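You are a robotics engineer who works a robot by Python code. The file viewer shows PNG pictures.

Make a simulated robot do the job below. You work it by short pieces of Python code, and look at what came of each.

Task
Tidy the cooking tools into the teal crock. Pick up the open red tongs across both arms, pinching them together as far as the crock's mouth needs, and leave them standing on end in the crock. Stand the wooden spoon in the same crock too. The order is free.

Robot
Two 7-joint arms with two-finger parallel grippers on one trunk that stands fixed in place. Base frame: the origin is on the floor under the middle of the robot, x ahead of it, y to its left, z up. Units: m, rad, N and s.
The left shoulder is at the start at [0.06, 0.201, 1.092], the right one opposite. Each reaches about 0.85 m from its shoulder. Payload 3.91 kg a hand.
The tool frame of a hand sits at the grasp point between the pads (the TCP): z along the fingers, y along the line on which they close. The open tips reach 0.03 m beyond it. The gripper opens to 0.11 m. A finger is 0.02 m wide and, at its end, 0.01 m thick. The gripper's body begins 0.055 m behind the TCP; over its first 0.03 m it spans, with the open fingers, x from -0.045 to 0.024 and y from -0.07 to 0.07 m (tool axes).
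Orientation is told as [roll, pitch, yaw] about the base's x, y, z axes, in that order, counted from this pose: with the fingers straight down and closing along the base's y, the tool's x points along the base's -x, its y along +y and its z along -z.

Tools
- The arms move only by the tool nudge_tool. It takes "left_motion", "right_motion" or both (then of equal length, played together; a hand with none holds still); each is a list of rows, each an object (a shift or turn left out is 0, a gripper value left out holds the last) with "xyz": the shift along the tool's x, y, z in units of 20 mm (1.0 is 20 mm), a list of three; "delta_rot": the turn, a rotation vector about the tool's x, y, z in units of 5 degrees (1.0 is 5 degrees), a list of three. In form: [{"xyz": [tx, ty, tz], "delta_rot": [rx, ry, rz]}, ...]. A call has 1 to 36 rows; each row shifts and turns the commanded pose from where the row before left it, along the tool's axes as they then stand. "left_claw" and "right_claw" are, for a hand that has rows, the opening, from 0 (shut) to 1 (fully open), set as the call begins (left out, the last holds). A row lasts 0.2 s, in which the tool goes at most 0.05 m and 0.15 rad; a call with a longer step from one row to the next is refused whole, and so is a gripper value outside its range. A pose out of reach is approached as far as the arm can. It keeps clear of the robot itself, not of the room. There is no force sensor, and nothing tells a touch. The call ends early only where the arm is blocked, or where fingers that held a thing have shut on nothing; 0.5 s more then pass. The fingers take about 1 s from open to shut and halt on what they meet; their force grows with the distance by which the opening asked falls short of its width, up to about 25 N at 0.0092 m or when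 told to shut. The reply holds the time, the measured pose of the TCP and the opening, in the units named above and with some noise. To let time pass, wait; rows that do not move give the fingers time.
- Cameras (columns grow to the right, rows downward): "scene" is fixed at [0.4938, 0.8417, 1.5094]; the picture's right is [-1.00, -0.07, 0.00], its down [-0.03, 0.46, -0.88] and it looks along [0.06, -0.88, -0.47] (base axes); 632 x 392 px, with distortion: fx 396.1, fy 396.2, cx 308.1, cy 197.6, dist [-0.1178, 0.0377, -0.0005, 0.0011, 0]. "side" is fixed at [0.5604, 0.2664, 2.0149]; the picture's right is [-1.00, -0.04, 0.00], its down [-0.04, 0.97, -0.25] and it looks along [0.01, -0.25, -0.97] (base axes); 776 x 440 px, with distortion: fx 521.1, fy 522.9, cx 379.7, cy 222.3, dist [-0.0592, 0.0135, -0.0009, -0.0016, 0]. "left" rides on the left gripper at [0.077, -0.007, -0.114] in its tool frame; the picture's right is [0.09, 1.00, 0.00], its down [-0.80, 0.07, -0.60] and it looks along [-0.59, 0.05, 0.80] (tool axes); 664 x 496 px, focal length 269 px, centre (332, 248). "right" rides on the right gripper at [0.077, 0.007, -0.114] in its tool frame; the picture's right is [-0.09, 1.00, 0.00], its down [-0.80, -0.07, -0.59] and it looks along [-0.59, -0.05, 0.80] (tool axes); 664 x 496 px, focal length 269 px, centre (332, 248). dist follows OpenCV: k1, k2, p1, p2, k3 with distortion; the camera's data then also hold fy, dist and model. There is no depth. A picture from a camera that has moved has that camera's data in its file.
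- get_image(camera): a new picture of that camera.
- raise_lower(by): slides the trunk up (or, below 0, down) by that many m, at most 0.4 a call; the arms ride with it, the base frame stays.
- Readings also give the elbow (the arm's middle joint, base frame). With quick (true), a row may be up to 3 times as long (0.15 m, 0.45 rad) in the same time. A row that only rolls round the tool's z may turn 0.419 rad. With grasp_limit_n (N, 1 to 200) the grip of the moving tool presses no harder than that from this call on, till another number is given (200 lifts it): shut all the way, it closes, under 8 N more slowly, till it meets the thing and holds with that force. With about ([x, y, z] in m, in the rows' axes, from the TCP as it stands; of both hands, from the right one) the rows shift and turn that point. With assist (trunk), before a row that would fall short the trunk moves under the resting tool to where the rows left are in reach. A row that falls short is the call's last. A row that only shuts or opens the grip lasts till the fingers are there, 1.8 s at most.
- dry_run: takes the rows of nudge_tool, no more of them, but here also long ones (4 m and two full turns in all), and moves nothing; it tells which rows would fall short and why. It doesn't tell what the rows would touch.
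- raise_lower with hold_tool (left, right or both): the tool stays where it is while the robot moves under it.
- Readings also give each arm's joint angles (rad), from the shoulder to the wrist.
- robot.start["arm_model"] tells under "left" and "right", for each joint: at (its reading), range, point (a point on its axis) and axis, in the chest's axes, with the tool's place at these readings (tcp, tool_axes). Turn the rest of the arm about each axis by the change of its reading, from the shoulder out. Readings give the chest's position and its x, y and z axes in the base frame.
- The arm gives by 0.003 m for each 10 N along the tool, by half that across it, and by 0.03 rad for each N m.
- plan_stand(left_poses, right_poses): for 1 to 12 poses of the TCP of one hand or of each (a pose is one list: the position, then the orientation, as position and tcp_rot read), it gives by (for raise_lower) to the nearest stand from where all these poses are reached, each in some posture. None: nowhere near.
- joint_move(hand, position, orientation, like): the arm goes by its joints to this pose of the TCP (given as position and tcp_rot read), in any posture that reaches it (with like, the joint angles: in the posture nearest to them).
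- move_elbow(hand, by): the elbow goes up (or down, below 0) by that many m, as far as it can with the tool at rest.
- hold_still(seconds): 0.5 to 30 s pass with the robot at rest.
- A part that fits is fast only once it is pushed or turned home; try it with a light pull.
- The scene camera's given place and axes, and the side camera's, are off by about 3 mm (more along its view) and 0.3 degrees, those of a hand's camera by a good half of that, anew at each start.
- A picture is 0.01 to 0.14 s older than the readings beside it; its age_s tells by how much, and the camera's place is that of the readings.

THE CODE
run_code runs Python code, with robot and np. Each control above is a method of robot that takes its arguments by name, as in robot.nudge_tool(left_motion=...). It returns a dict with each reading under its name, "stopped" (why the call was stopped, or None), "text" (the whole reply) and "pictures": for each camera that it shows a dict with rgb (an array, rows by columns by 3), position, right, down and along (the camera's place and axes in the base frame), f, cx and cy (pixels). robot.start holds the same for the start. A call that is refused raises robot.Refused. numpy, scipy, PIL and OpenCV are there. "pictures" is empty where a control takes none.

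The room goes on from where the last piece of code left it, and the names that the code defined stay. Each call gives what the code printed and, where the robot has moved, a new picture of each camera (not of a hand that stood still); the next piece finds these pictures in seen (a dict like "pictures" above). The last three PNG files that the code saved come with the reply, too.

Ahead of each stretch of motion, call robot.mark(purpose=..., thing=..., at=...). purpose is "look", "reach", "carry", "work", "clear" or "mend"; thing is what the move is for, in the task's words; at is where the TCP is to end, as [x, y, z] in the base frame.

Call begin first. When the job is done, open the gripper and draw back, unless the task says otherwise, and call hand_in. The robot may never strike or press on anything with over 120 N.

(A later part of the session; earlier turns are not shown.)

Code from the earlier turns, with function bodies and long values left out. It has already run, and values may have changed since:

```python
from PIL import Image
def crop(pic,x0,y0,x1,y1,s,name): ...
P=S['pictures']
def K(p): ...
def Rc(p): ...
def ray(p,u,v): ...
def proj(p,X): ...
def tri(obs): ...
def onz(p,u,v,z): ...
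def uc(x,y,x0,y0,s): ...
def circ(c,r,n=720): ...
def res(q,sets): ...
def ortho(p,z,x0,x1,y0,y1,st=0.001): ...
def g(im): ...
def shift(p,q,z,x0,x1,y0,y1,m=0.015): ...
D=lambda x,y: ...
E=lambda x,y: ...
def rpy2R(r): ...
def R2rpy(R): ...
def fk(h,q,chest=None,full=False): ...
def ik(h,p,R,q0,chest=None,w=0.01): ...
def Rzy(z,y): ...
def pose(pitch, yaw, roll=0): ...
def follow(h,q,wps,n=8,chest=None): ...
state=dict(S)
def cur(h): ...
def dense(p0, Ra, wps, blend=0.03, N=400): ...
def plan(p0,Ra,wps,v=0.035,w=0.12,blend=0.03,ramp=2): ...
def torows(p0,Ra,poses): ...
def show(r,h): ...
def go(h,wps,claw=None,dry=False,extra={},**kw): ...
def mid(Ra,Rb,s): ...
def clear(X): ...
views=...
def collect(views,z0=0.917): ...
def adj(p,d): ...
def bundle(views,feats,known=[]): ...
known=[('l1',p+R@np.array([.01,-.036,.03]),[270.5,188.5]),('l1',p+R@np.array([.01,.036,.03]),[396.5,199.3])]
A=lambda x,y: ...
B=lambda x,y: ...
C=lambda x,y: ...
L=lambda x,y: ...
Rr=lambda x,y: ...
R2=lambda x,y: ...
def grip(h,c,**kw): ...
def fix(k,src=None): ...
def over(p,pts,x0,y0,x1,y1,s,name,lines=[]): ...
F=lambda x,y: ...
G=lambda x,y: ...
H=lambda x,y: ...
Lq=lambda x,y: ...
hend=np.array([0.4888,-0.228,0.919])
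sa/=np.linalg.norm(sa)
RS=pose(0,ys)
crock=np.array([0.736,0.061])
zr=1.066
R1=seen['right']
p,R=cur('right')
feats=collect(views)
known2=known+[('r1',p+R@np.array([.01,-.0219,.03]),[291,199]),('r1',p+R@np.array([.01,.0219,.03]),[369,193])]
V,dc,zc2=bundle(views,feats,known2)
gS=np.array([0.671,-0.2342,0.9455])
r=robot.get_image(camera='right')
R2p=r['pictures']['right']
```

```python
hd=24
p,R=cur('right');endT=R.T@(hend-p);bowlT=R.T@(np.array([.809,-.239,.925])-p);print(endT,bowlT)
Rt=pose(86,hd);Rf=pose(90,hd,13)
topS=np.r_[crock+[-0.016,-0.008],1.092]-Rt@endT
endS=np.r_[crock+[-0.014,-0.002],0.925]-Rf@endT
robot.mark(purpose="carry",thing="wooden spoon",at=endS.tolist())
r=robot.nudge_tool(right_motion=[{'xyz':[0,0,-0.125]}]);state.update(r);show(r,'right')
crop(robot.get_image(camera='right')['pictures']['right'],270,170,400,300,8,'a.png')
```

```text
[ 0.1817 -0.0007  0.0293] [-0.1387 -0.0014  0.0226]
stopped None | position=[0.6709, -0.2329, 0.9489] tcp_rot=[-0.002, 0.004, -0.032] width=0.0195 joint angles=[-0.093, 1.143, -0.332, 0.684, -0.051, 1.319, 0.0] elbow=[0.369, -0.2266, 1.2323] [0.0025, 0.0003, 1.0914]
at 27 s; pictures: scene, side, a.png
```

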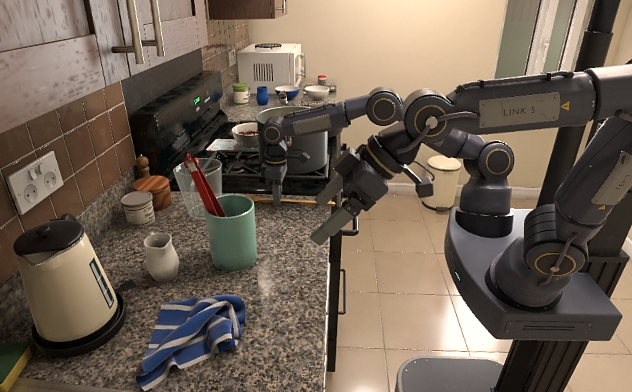

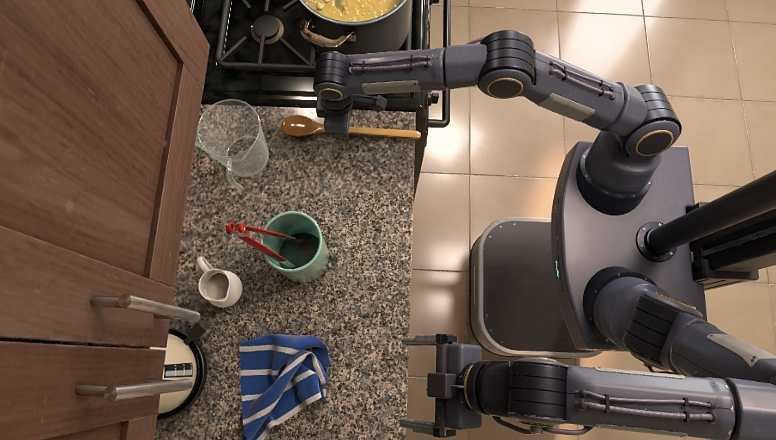

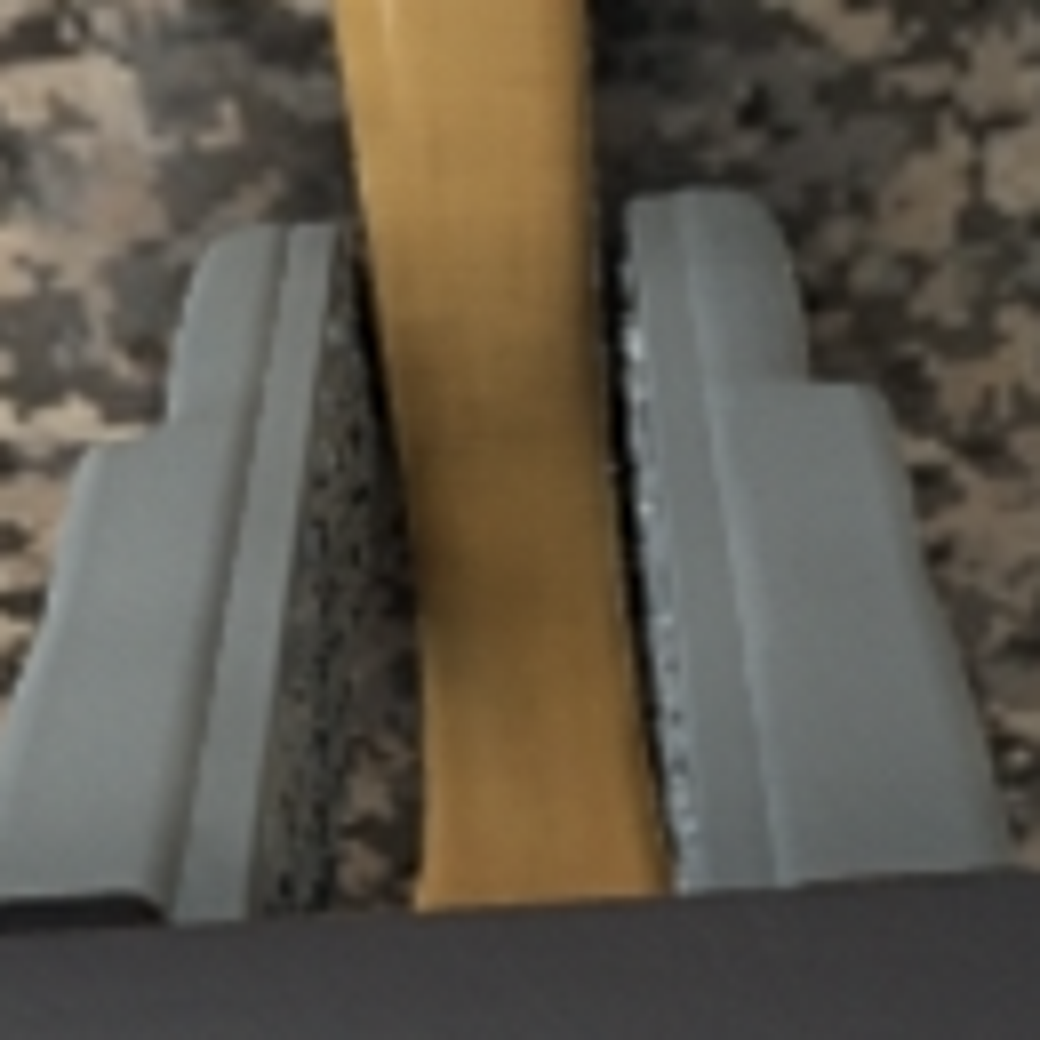

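```python
Sd,Sc=fix('side'),fix('scene')
tp=tri([(Sd,*uc(213,262,215,195,8)),(Sc,*uc(185,145,170,140,7))]);print('near hinge cap',tp)
tring=tri([(Sd,*uc(130,255,215,195,8)),(Sc,*uc(130,118,170,140,7))]);print('ring',tring)
t1=onz(Sd,*uc(738,375,215,195,8),0.93);print('tip',t1)
tpiv=tp[0]+[0.014,0,-0.004];arms=[(tpiv+[0,-.006,0],np.array([t1[0]+.003,t1[1],.921])),(tpiv+[0,.006,0],np.array([t1[0]-.003,t1[1]+.067,.921]))]
TP=np.concatenate([np.linspace(a_,b_,60) for a_,b_ in arms])
p,R=cur('right')
carryS=[(p+[-0.005,0.005,0.045],R),([.625,-.16,1.13],mid(R,Rt,.42)),(topS+[-.03,-.07,0],mid(R,Rt,.92)),(topS,Rt)]
def rep(ps):
    for p,R in ps:
        e=p+R@endT;b=p+R@bowlT;SP=np.linspace(e,b,60)
        jug=min(np.hypot(max(np.linalg.norm(X[:2]-[.878,-.158])-.066,0),max(X[2]-1.07,0)) for X in SP)
        ft=np.array([p+R@[x,y,.03] for x in(-.01,.01) for y in (-.035,0,.02,.035)])
        s=(zr-e[2])/(b[2]-e[2])
        print(p,'end',e,'bowl',b,'jug %.3f crock %.3f tongs %.3f fing %.3f rimr %.3f'%(jug,min(clear(X) for X in SP),np.linalg.norm(SP[:,None]-TP,axis=2).min(),np.linalg.norm(ft[:,None]-TP,axis=2).min(),np.linalg.norm((e+(b-e)*s)[:2]-crock)))
rep(plan(p,R,carryS));print();rep(plan(topS,Rt,[(endS,Rf)],v=.025))
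go('right',carryS,dry=True)
```

```text
near hinge cap (array([0.7987, 0.0663, 1.1775]), [[0.3, -0.0], [-0.2, -0.1]])
ring (array([0.814 , 0.068 , 1.1869]), [[-0.2, 0.1], [0.1, -0.0]])
tip [0.7268 0.0321 0.93  ]
[ 0.6697 -0.2317  0.9598] end [ 0.4879 -0.2266  0.9313] bowl [ 0.8081 -0.2376  0.9366] jug 0.040 crock 0.239 tongs 0.267 fing 0.235 rimr 7.822
[ 0.6669 -0.2285  0.9815] end [ 0.4854 -0.2238  0.9514] bowl [ 0.8056 -0.2341  0.9595] jug 0.039 crock 0.236 tongs 0.266 fing 0.234 rimr 4.277
[ 0.6605 -0.2189  1.012 ] end [ 0.4816 -0.2168  0.9685] bowl [ 0.8004 -0.2216  1.0004] jug 0.034 crock 0.225 tongs 0.259 fing 0.231 rimr 0.779
[ 0.6533 -0.2071  1.0357] end [ 0.4803 -0.2086  0.9731] bowl [ 0.7938 -0.206   1.0392] jug 0.031 crock 0.211 tongs 0.249 fing 0.226 rimr 0.324
[ 0.6462 -0.1953  1.0593] end [ 0.481  -0.1997  0.9783] bowl [ 0.7854 -0.1908  1.0781] jug 0.033 crock 0.196 tongs 0.239 fing 0.222 rimr 0.253
[ 0.6391 -0.1835  1.0829] end [ 0.4838 -0.1903  0.9844] bowl [ 0.7753 -0.1759  1.1168] jug 0.060 crock 0.185 tongs 0.229 fing 0.219 rimr 0.253
[ 0.632  -0.1717  1.1066] end [ 0.4885 -0.1802  0.9916] bowl [ 0.7635 -0.1614  1.1552] jug 0.098 crock 0.180 tongs 0.221 fing 0.219 rimr 0.263
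[ 0.6279 -0.1582  1.1297] end [ 0.4979 -0.1677  0.9997] bowl [ 0.753  -0.1457  1.1925] jug 0.134 crock 0.178 tongs 0.214 fing 0.216 rimr 0.267
[ 0.6323 -0.1399  1.1514] end [ 0.5174 -0.1497  1.0079] bowl [ 0.7495 -0.1257  1.2276] jug 0.159 crock 0.171 tongs 0.204 fing 0.206 rimr 0.258
[ 0.6395 -0.1199  1.1726] end [ 0.5412 -0.1293  1.0173] bowl [ 0.7474 -0.1045  1.2613] jug 0.177 crock 0.161 tongs 0.197 fing 0.194 rimr 0.241
[ 0.6468 -0.0999  1.1938] end [ 0.566  -0.1083  1.0286] bowl [ 0.744  -0.0838  1.294 ] jug 0.189 crock 0.147 tongs 0.194 fing 0.183 rimr 0.220
[ 0.654  -0.0799  1.215 ] end [ 0.5918 -0.0866  1.0419] bowl [ 0.7393 -0.0637  1.3254] jug 0.195 crock 0.130 tongs 0.188 fing 0.173 rimr 0.196
[ 0.6613 -0.06    1.2362] end [ 0.6183 -0.0643  1.0573] bowl [ 0.7337 -0.0441  1.3555] jug 0.195 crock 0.107 tongs 0.179 fing 0.166 rimr 0.169
[ 0.6685 -0.04    1.2574] end [ 0.6453 -0.0413  1.0748] bowl [ 0.7271 -0.025   1.3842] jug 0.191 crock 0.080 tongs 0.154 fing 0.159 rimr 0.139
[ 0.6787 -0.014   1.273 ] end [ 0.6737 -0.012   1.089 ] bowl [ 0.7241 -0.0002  1.4052] jug 0.186 crock 0.045 tongs 0.121 fing 0.151 rimr 0.099
[0.6916 0.0164 1.2753] end [0.6975 0.0205 1.0914] bowl [0.7288 0.0292 1.4102] jug 0.189 crock 0.025 tongs 0.088 fing 0.134 rimr 0.058
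[0.7003 0.0367 1.2753] end [0.7125 0.0422 1.0917] bowl [0.7327 0.0489 1.4115] jug 0.195 crock 0.026 tongs 0.070 fing 0.123 rimr 0.032
[0.7046 0.0469 1.2753] end [0.72  0.053 1.092] bowl [0.7347 0.0587 1.4121] jug 0.199 crock 0.026 tongs 0.063 fing 0.117 rimr 0.019

[0.7049 0.0454 1.2681] end [0.7201 0.0533 1.0848] bowl [0.7351 0.0558 1.4049] jug 0.198 crock 0.019 tongs 0.061 fing 0.112 rimr 0.019
[0.7055 0.0423 1.2537] end [0.7202 0.0538 1.0706] bowl [0.7361 0.0501 1.3906] jug 0.198 crock 0.005 tongs 0.056 fing 0.102 rimr 0.018
[0.7064 0.0377 1.232 ] end [0.7205 0.0546 1.0493] bowl [0.7374 0.0414 1.369 ] jug 0.197 crock 0.000 tongs 0.050 fing 0.090 rimr 0.016
[0.7073 0.0332 1.2104] end [0.7207 0.0554 1.0282] bowl [0.7388 0.0328 1.3473] jug 0.195 crock 0.000 tongs 0.044 fing 0.083 rimr 0.016
[0.7081 0.0286 1.1888] end [0.7209 0.0562 1.0072] bowl [0.7402 0.0242 1.3255] jug 0.191 crock 0.000 tongs 0.039 fing 0.077 rimr 0.016
[0.709  0.024  1.1671] end [0.7212 0.0569 0.9864] bowl [0.7415 0.0156 1.3035] jug 0.186 crock 0.000 tongs 0.034 fing 0.070 rimr 0.017
[0.7099 0.0195 1.1455] end [0.7214 0.0576 0.9658] bowl [0.7429 0.007  1.2815] jug 0.180 crock 0.000 tongs 0.031 fing 0.064 rimr 0.021
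[0.7108 0.0149 1.1238] end [0.7217 0.0583 0.9453] bowl [ 0.7442 -0.0016  1.2593] jug 0.173 crock 0.000 tongs 0.027 fing 0.058 rimr 0.026
[0.7113 0.0119 1.1094] end [0.7219 0.0588 0.9318] bowl [ 0.7451 -0.0074  1.2444] jug 0.168 crock 0.000 tongs 0.024 fing 0.054 rimr 0.031
[0.7116 0.0103 1.1022] end [0.722 0.059 0.925] bowl [ 0.7456 -0.0102  1.237 ] jug 0.165 crock 0.000 tongs 0.023 fing 0.052 rimr 0.033
18 rows
every row is in reach
at 27 s; pictures: scene, side
```

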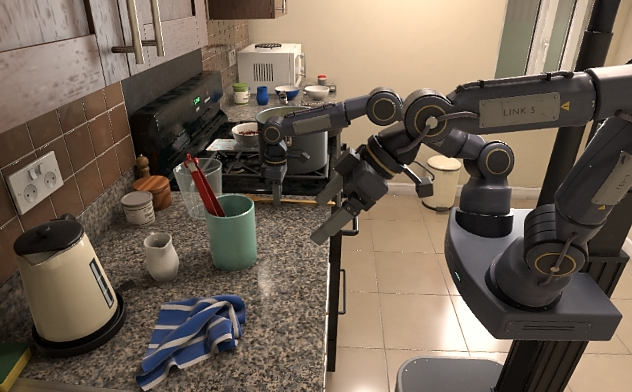

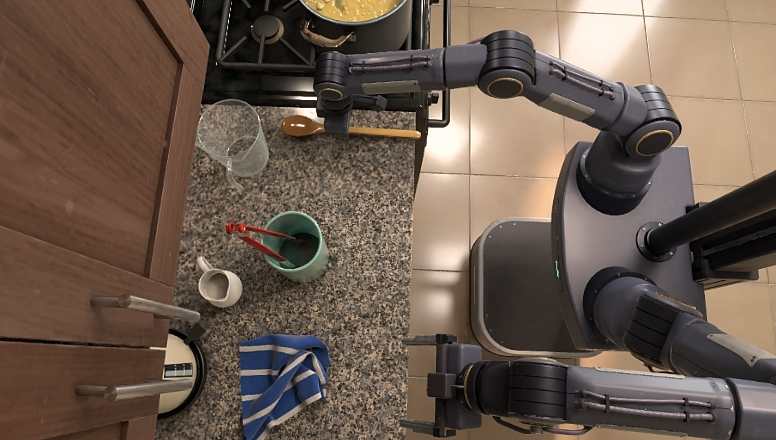

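```python
p,R=cur('right')
carryS=[(p+[-0.012,0.005,0.045],R),([.615,-.165,1.13],mid(R,Rt,.42)),(topS+[-.03,-.07,0],mid(R,Rt,.92)),(topS,Rt)]
robot.mark(purpose="carry",thing="wooden spoon",at=endS.tolist())
r=go('right',carryS,v=0.03,w=0.10)
p,R=cur('right');pts=[p+R@endT,p+R@bowlT,p];print(pts)
s2={k:robot.get_image(camera=k)['pictures'][k] for k in ('scene','side','left')}
over(fix('scene',s2),pts,170,35,310,280,4,'a.png',[circ([*crock,zr],.058)])
over(fix('side',s2),pts,210,150,350,300,6,'b.png',[circ([*crock,zr],.058)])
over(fix('left',s2),pts,70,40,250,270,4,'c.png',[circ([*crock,zr],.058)])
```

```text
21 rows
stopped None | position=[0.7038, 0.044, 1.2757] tcp_rot=[-0.021, -1.505, 0.439] width=0.0195 joint angles=[-0.648, 0.728, -0.337, 1.281, -0.122, -0.211, 0.014] elbow=[0.2372, -0.1603, 1.3736] [0.0021, 0.0008, 1.0914]
err [-0.0008 -0.0029  0.0004] [ 0.0216 -0.2432 -0.0476]
[array([0.7199, 0.0502, 1.0925]), array([0.7333, 0.0557, 1.4126]), array([0.7038, 0.044 , 1.2757])]
at 32 s; pictures: scene, right, side, a.png, b.png, c.png
```

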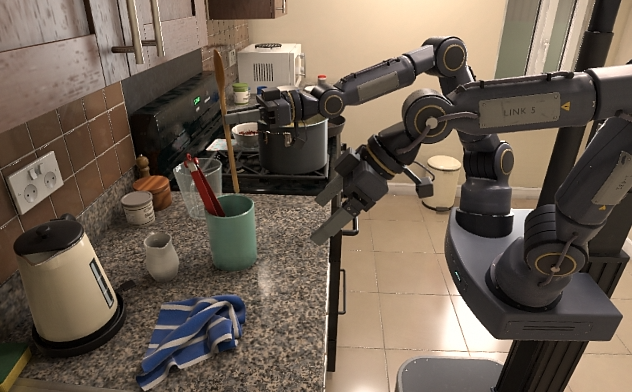

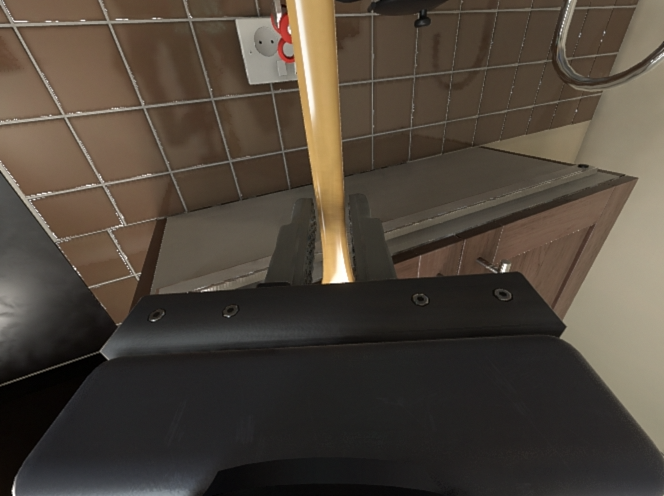

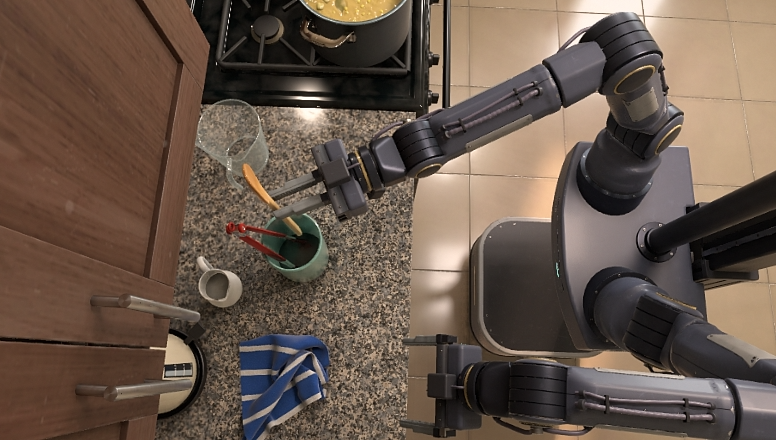

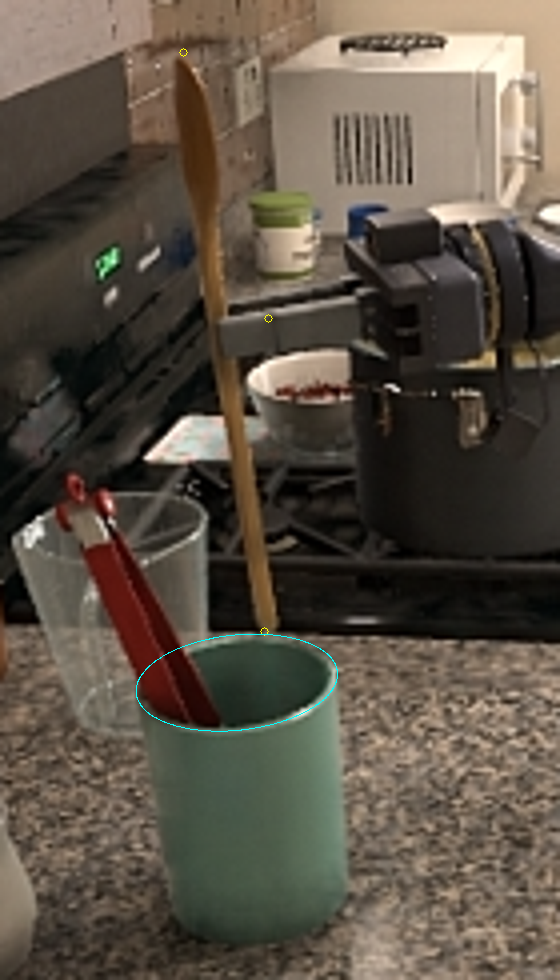

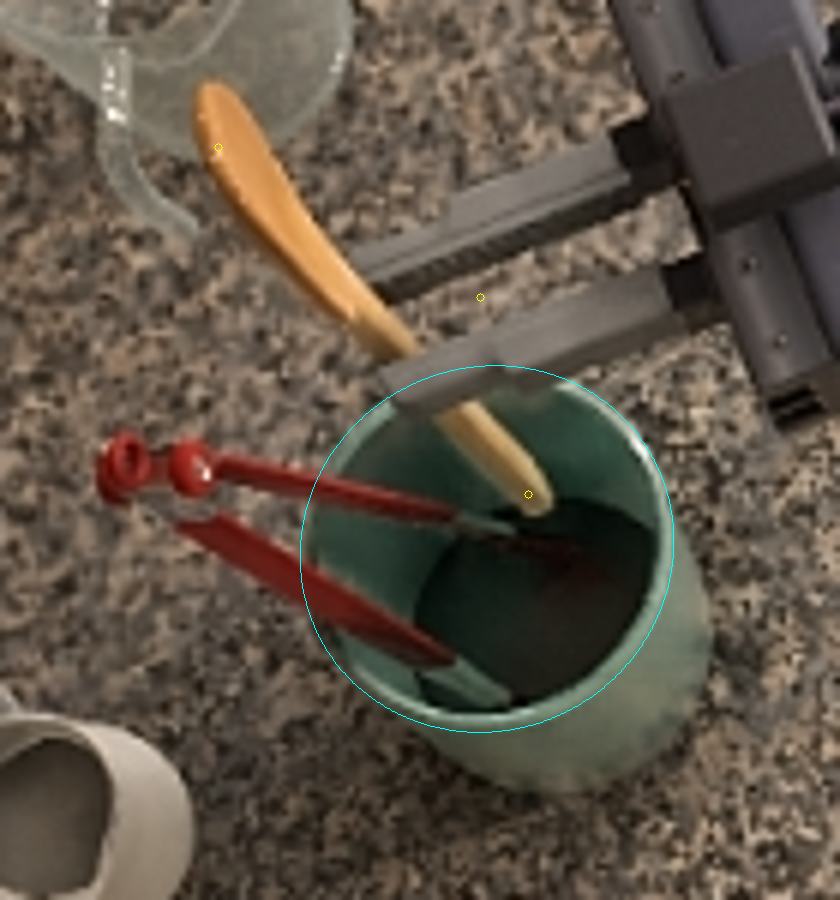

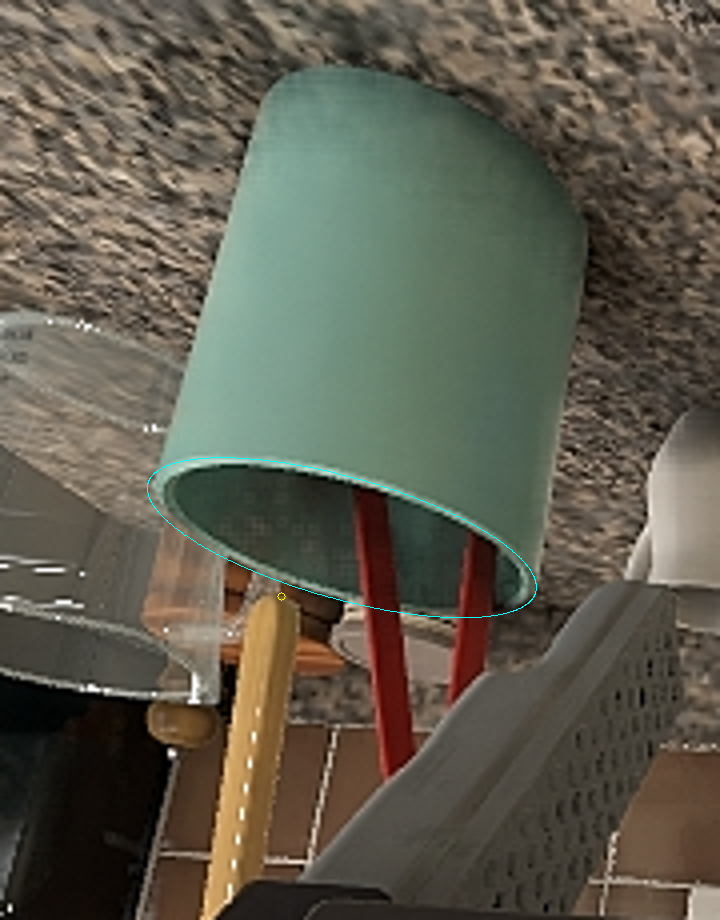

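```python
e,er=tri([(fix('scene',s2),*uc(268,632,170,35,4)),(fix('side',s2),*uc(539,506,210,150,6)),(fix('left',s2),*uc(276,597,70,40,4))]);print(e,er)
p,R=cur('right');endT2=R.T@(e-p);print(endT,endT2);endT=(endT+endT2)/2
Rf=pose(90,hd,14.5)
endS=np.r_[crock+[-0.013,-0.002],0.9235]-Rf@endT
rep(plan(p,R,[(endS,Rf)],v=.025)[-2:])
robot.mark(purpose="carry",thing="wooden spoon",at=endS.tolist())
r=go('right',[(endS,Rf)],v=0.025,ramp=3)
p,R=cur('right');pts=[p+R@endT,p+R@bowlT,p];print(pts)
s2={k:robot.get_image(camera=k)['pictures'][k] for k in ('scene','side','left')}
over(fix('scene',s2),pts,170,100,310,280,5,'a.png',[circ([*crock,zr],.058)])
over(fix('side',s2),pts,210,150,350,300,6,'b.png',[circ([*crock,zr],.058)])
over(fix('left',s2),pts,70,40,250,270,4,'c.png',[circ([*crock,zr],.058)])
```

```text
[0.716  0.0532 1.0942] [[0.4, -0.2], [-0.0, -0.5], [1.5, -0.1]]
[ 0.1817 -0.0007  0.0293] [0.1801 0.0037 0.0268]
[0.7159 0.0065 1.1057] end [0.7228 0.0587 0.9303] bowl [ 0.751  -0.0158  1.2399] jug 0.161 crock 0.000 tongs 0.022 fing 0.052 rimr 0.035
[0.7164 0.0049 1.0983] end [0.723  0.059  0.9235] bowl [ 0.7518 -0.0189  1.2322] jug 0.158 crock 0.000 tongs 0.021 fing 0.050 rimr 0.038
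11 rows
stopped None | position=[0.7141, 0.0074, 1.0987] tcp_rot=[1.575, -1.316, -1.154] width=0.0195 joint angles=[-0.344, 0.949, -0.147, 1.471, -0.232, -0.738, 0.206] elbow=[0.3198, -0.1817, 1.3095] [0.0021, 0.0008, 1.0914]
err [-0.0023  0.0025  0.0004] [ 0.1148 -0.0152  0.1138]
[array([0.7206, 0.0619, 0.924 ]), array([ 0.7495, -0.0166,  1.2326]), array([0.7141, 0.0074, 1.0987])]
at 35 s; pictures: scene, right, side, a.png, b.png, c.png
```

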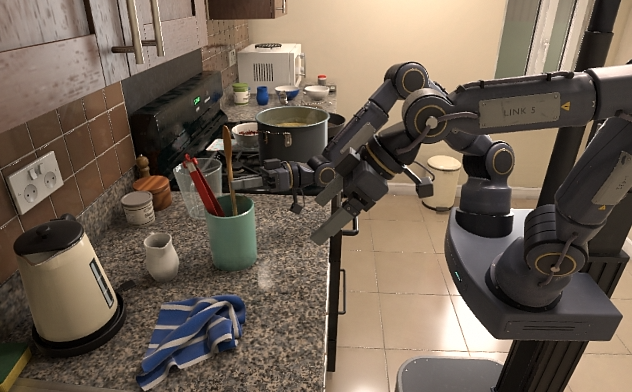

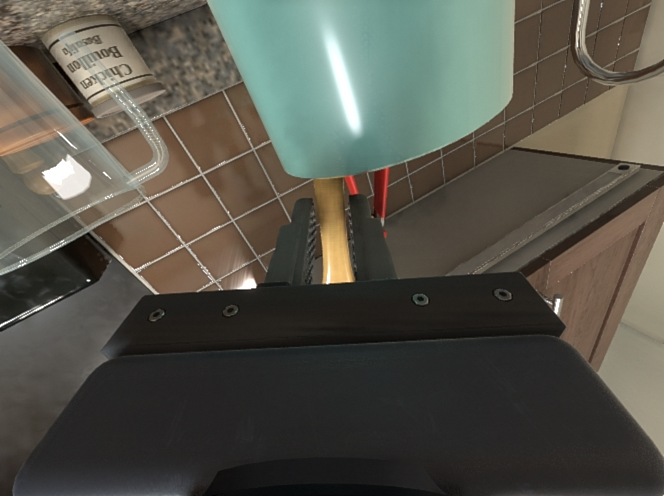

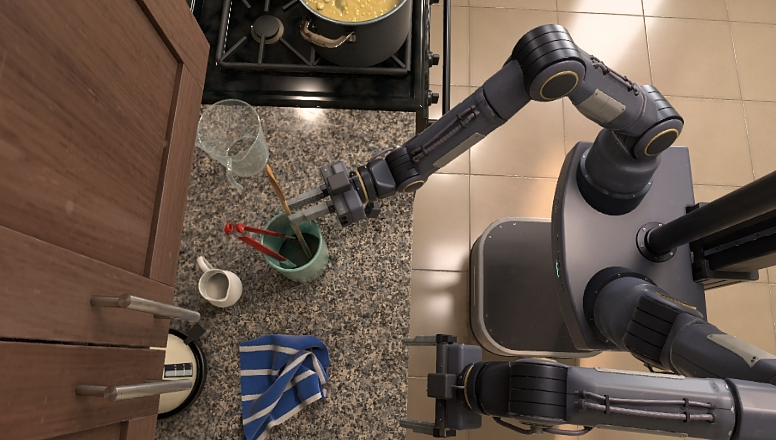

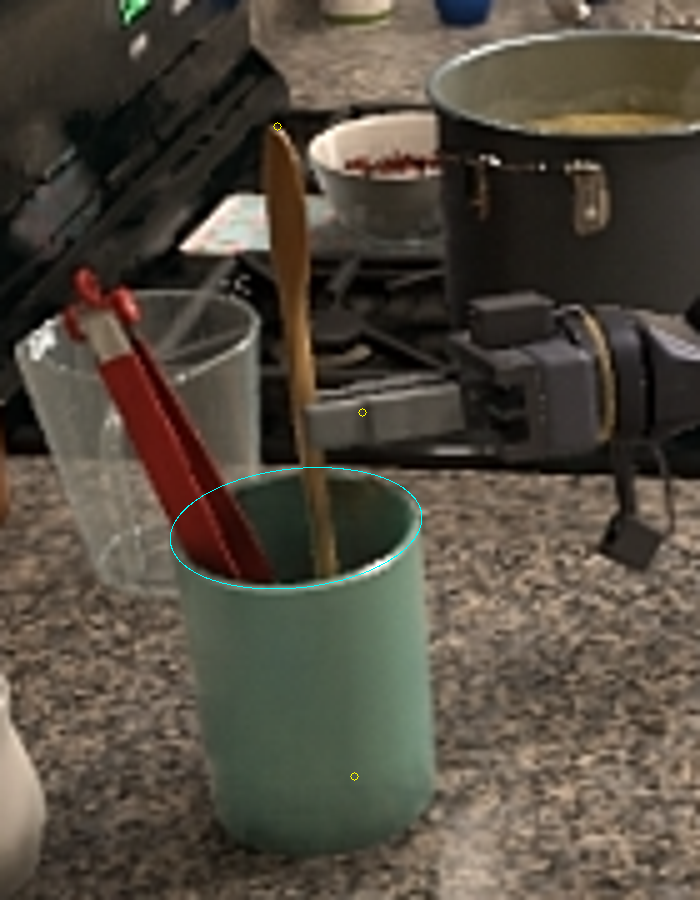

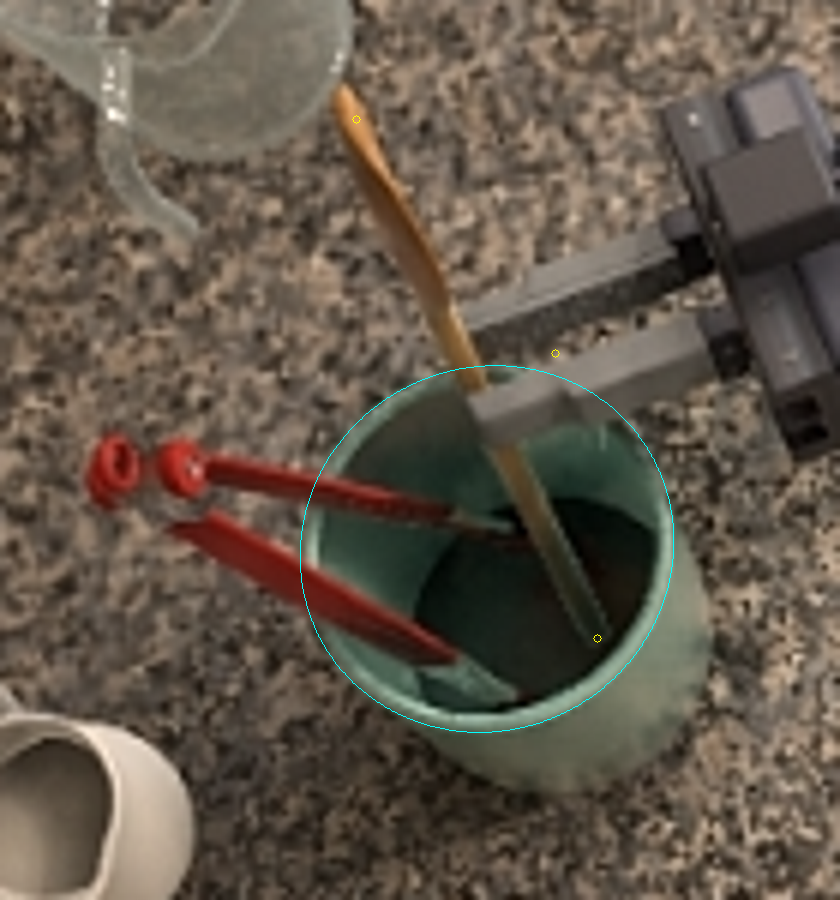

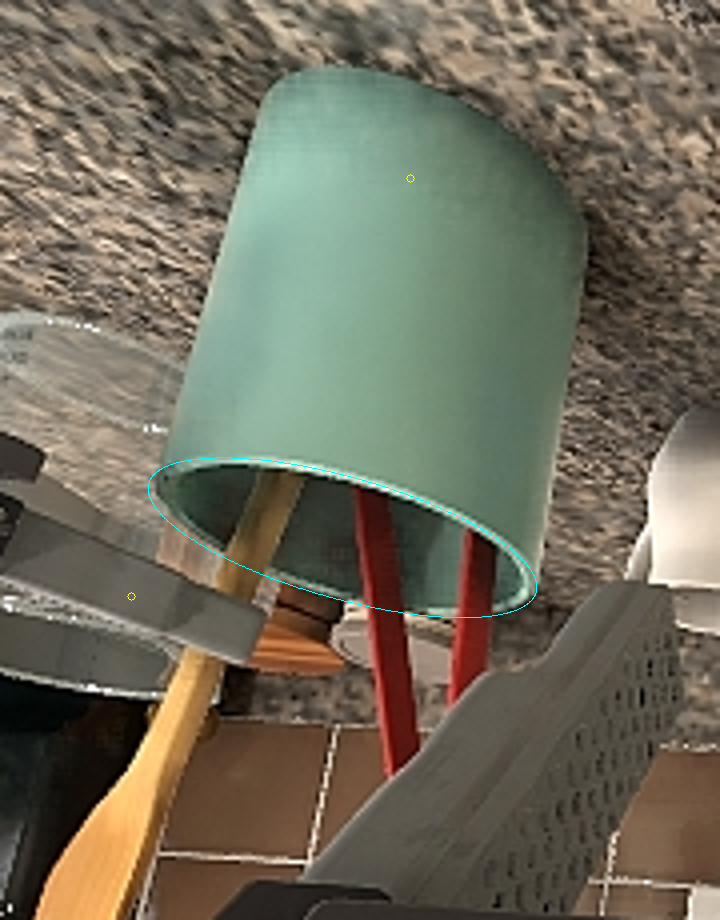

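```python
p,R=cur('right');parkR=p-R[:,2]*0.14+[0,0,0.06]
robot.mark(purpose="clear",thing="wooden spoon",at=parkR.tolist())
r=grip('right',0.5)
s2={k:robot.get_image(camera=k)['pictures'][k] for k in ('scene','side','left')}
over(fix('side',s2),[],210,140,350,290,6,'b.png',[circ([*crock,zr],.058)])
over(fix('left',s2),[],70,40,250,270,4,'c.png',[circ([*crock,zr],.058)])
```

```text
stopped None | position=[0.7142, 0.0072, 1.0987] tcp_rot=[1.571, -1.316, -1.158] width=0.0554 joint angles=[-0.351, 0.949, -0.15, 1.473, -0.215, -0.738, 0.197] elbow=[0.3185, -0.1798, 1.3073] [0.0022, 0.0007, 1.0914]
at 36 s; pictures: scene, right, side, b.png, c.png
```

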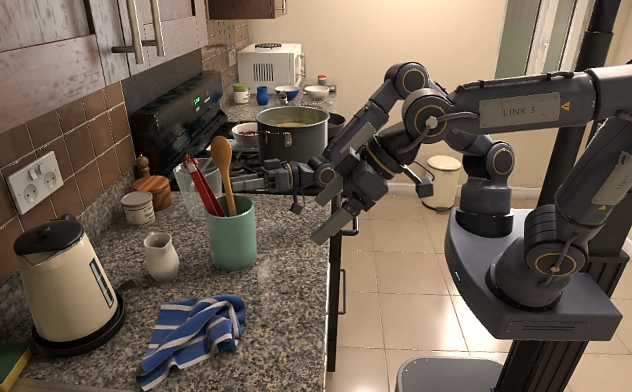

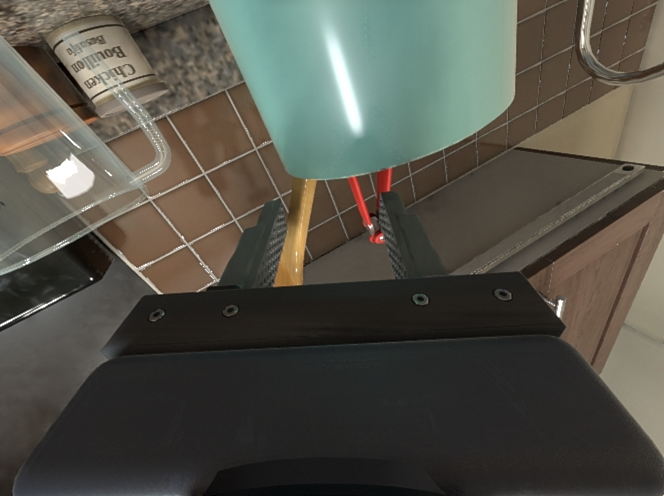

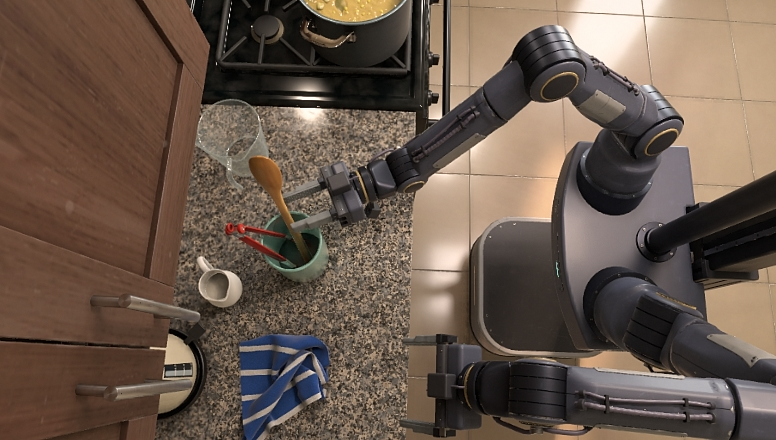

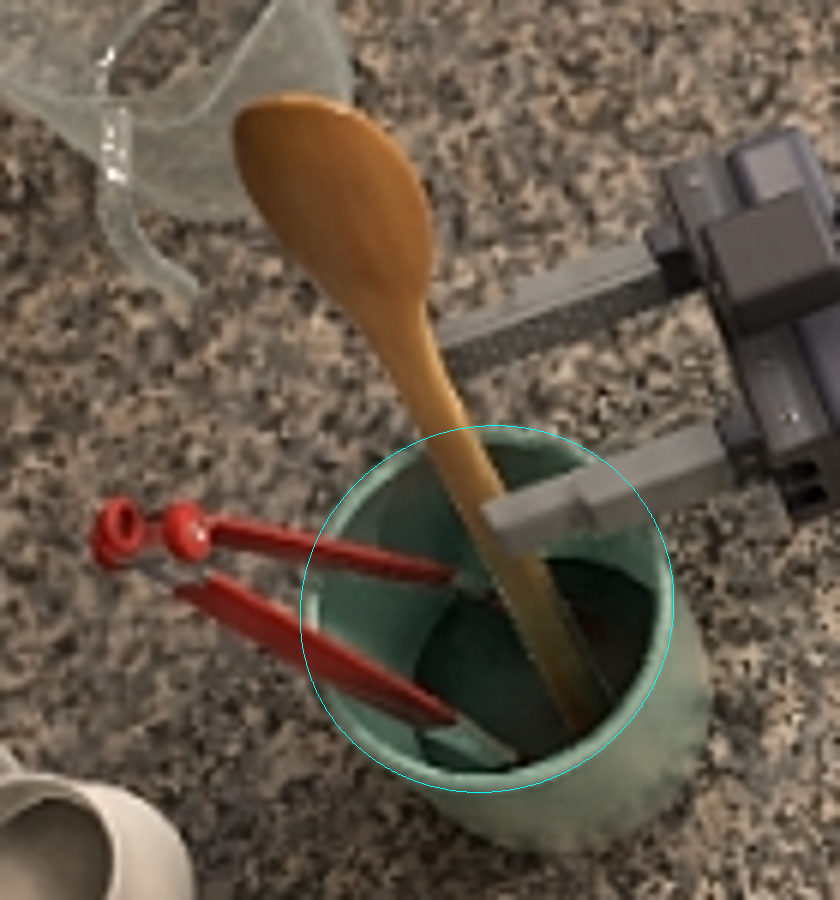

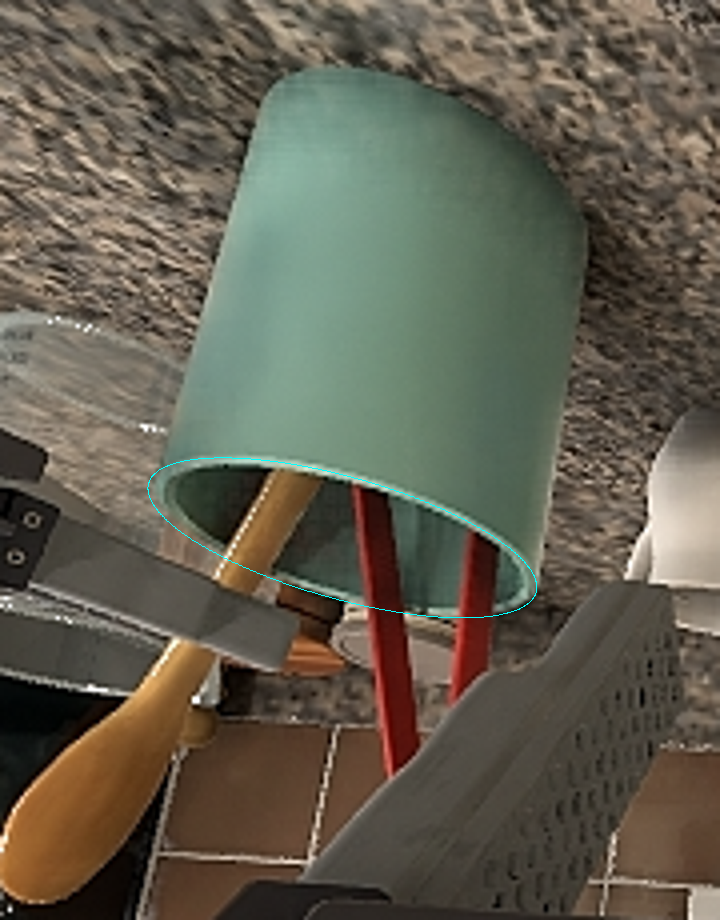

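```python
p,R=cur('right')
robot.mark(purpose="clear",thing="wooden spoon",at=parkR.tolist())
r=go('right',[(p-R[:,2]*0.04+[0,0,0.003],R),(parkR,R)],claw=1.0,v=0.03)
s3={k:robot.get_image(camera=k)['pictures'][k] for k in ('scene','side','left')}
```

```text
8 rows
stopped None | position=[0.5872, -0.0514, 1.1598] tcp_rot=[1.562, -1.316, -1.139] width=0.1101 joint angles=[-0.375, 0.515, -0.159, 2.004, -0.234, -0.826, 0.148] elbow=[0.2149, -0.2445, 1.3891] [0.0017, 0.0019, 1.0912]
err [ 0.0009 -0.0016  0.0012] [-0.0533  0.1186  0.5896]
at 38 s; pictures: scene, right, side
```

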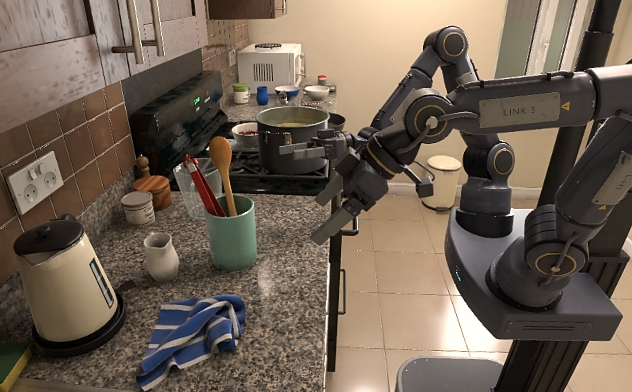

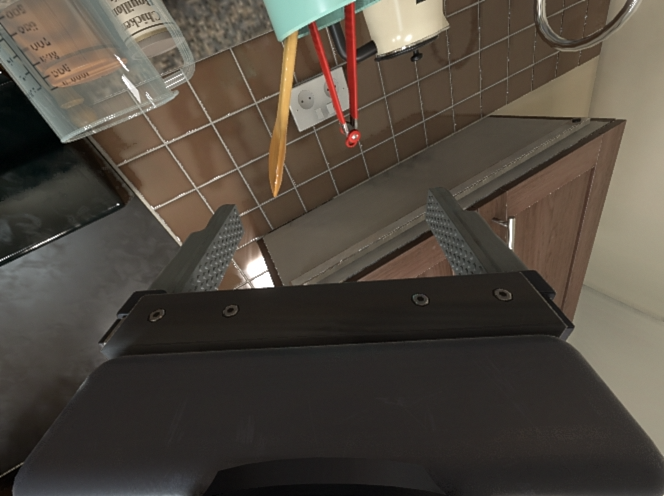

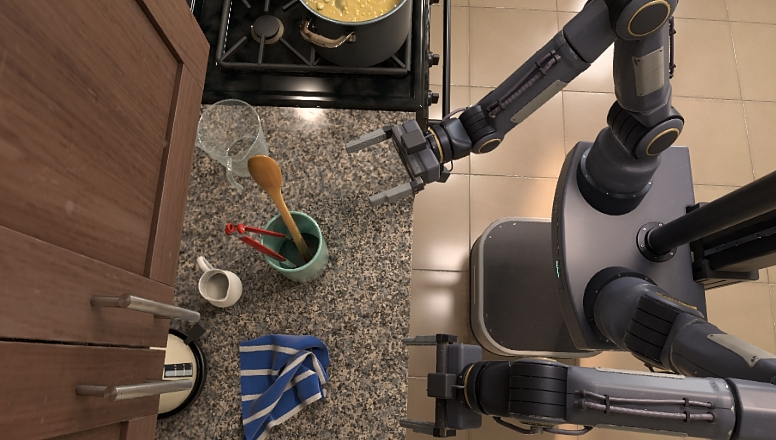

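```python
import time;time.sleep(2.5)
s4={k:robot.get_image(camera=k)['pictures'][k] for k in ('scene','side','left')}
Image.fromarray(np.hstack([P['side']['rgb'][:,150:460],s3['side']['rgb'][:,150:460],s4['side']['rgb'][:,150:460]])).resize((1860,880),Image.BICUBIC).save('c.png')
over(fix('scene',s4),[],170,110,310,280,5,'a.png',[circ([*crock,zr],.058)])
over(fix('side',s4),[],210,140,350,290,6,'b.png',[circ([*crock,zr],.058)])
```

```text
at 38 s; pictures: c.png, a.png, b.png
```

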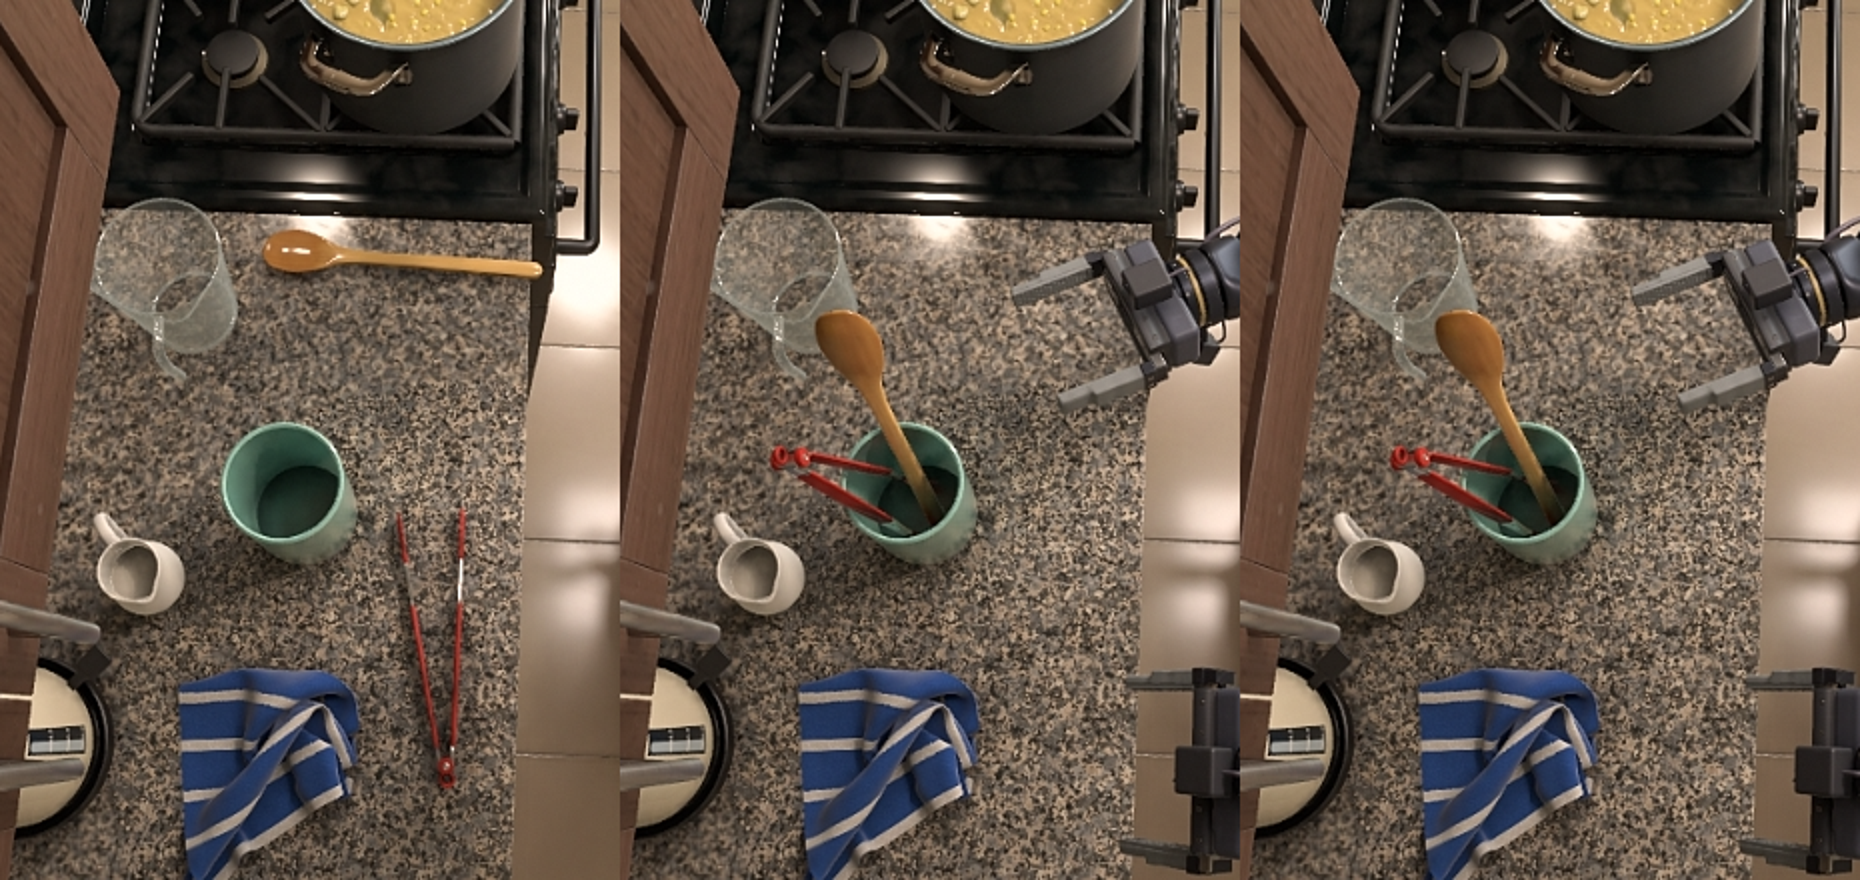

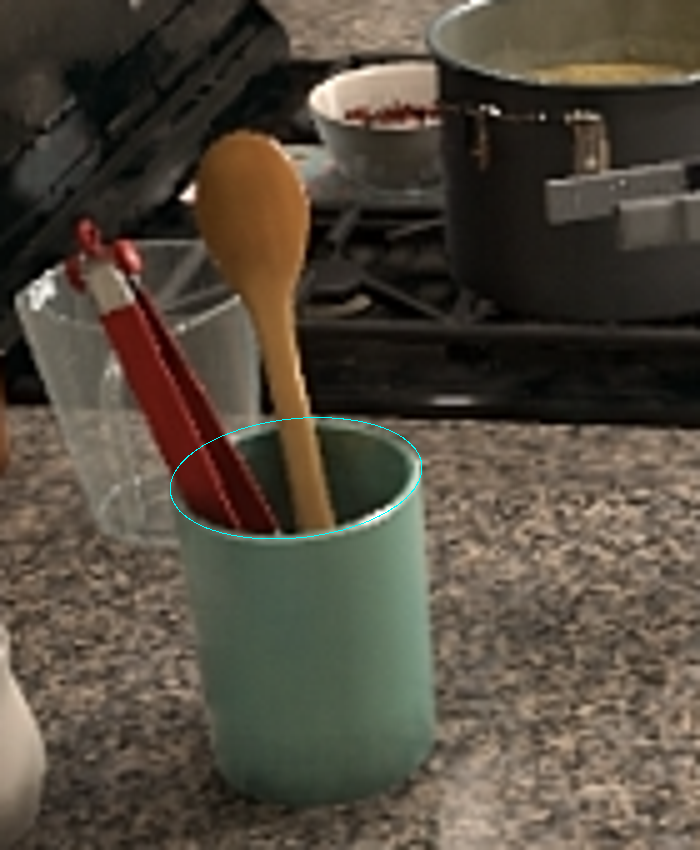

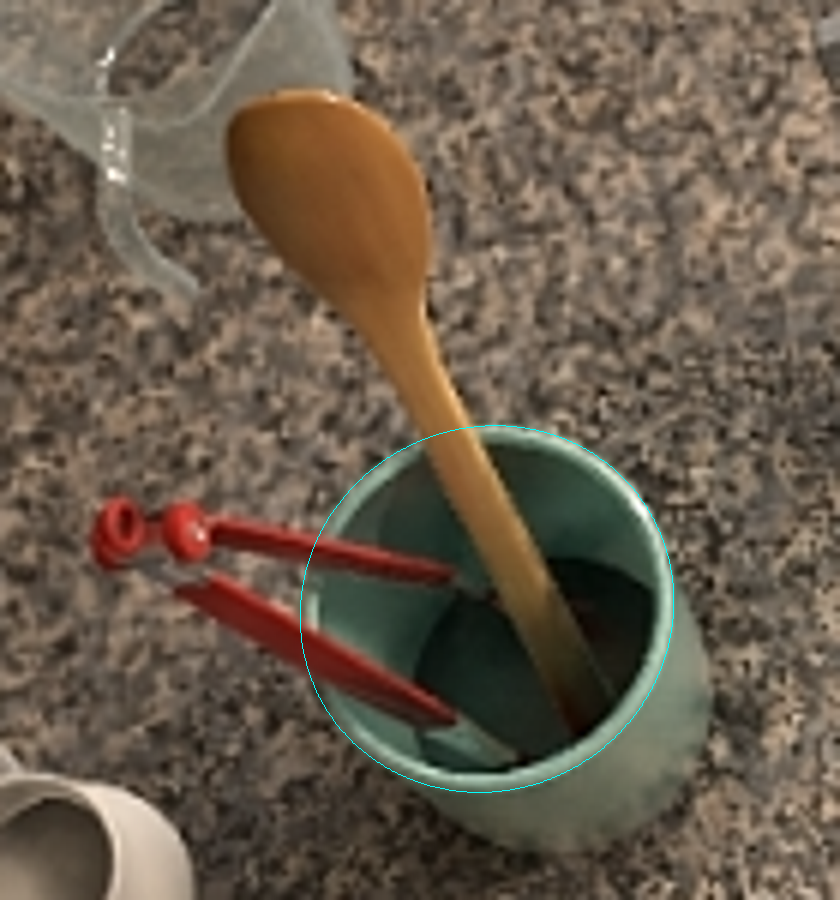

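```python
robot.hold_still(seconds=3)
s5={k:robot.get_image(camera=k)['pictures'][k] for k in ('scene','side','right')}
over(fix('side',s5),[],210,140,350,290,6,'b.png',[circ([*crock,zr],.058)])
tip,e1=tri([(fix('scene',s4),*uc(240,130,170,110,5)),(fix('side',s4),*uc(270,94,210,140,6)),(fix('right',s5),275,197)])
nk,e2=tri([(fix('scene',s4),*uc(275,320,170,110,5)),(fix('side',s4),*uc(400,345,210,140,6))])
d=tip-nk;d/=np.linalg.norm(d);print(tip,e1,'lean',np.degrees(np.arccos(d[2])),'lower end',tip-d*0.32)
```

```text
[ 0.7836 -0.0551  1.1939] [[-0.7, -0.6], [1.3, -0.2], [-0.0, -1.1]] lean 33.14621919673917 lower end [0.7053 0.1014 0.926 ]
at 41 s; pictures: scene, side, b.png
```

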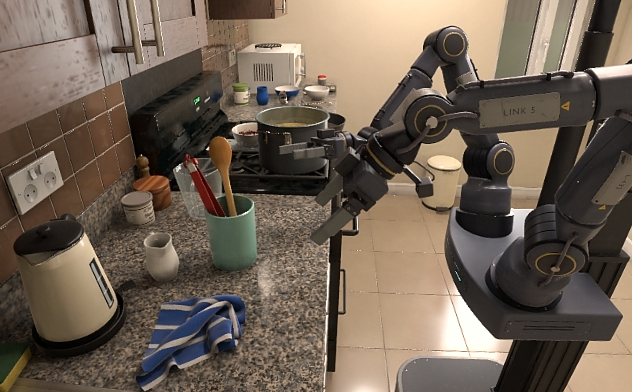

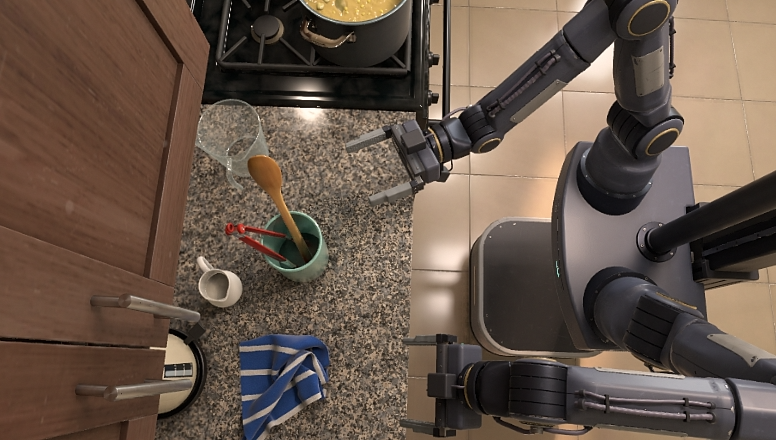

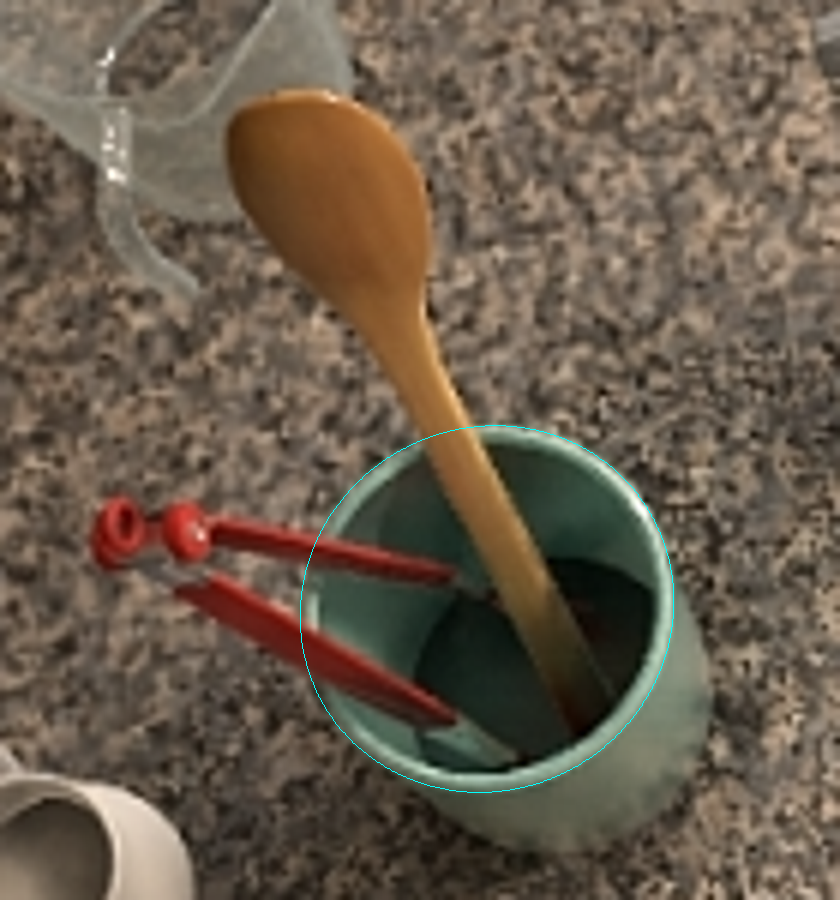

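Request:
hand_in()

```text
Handed in.
```

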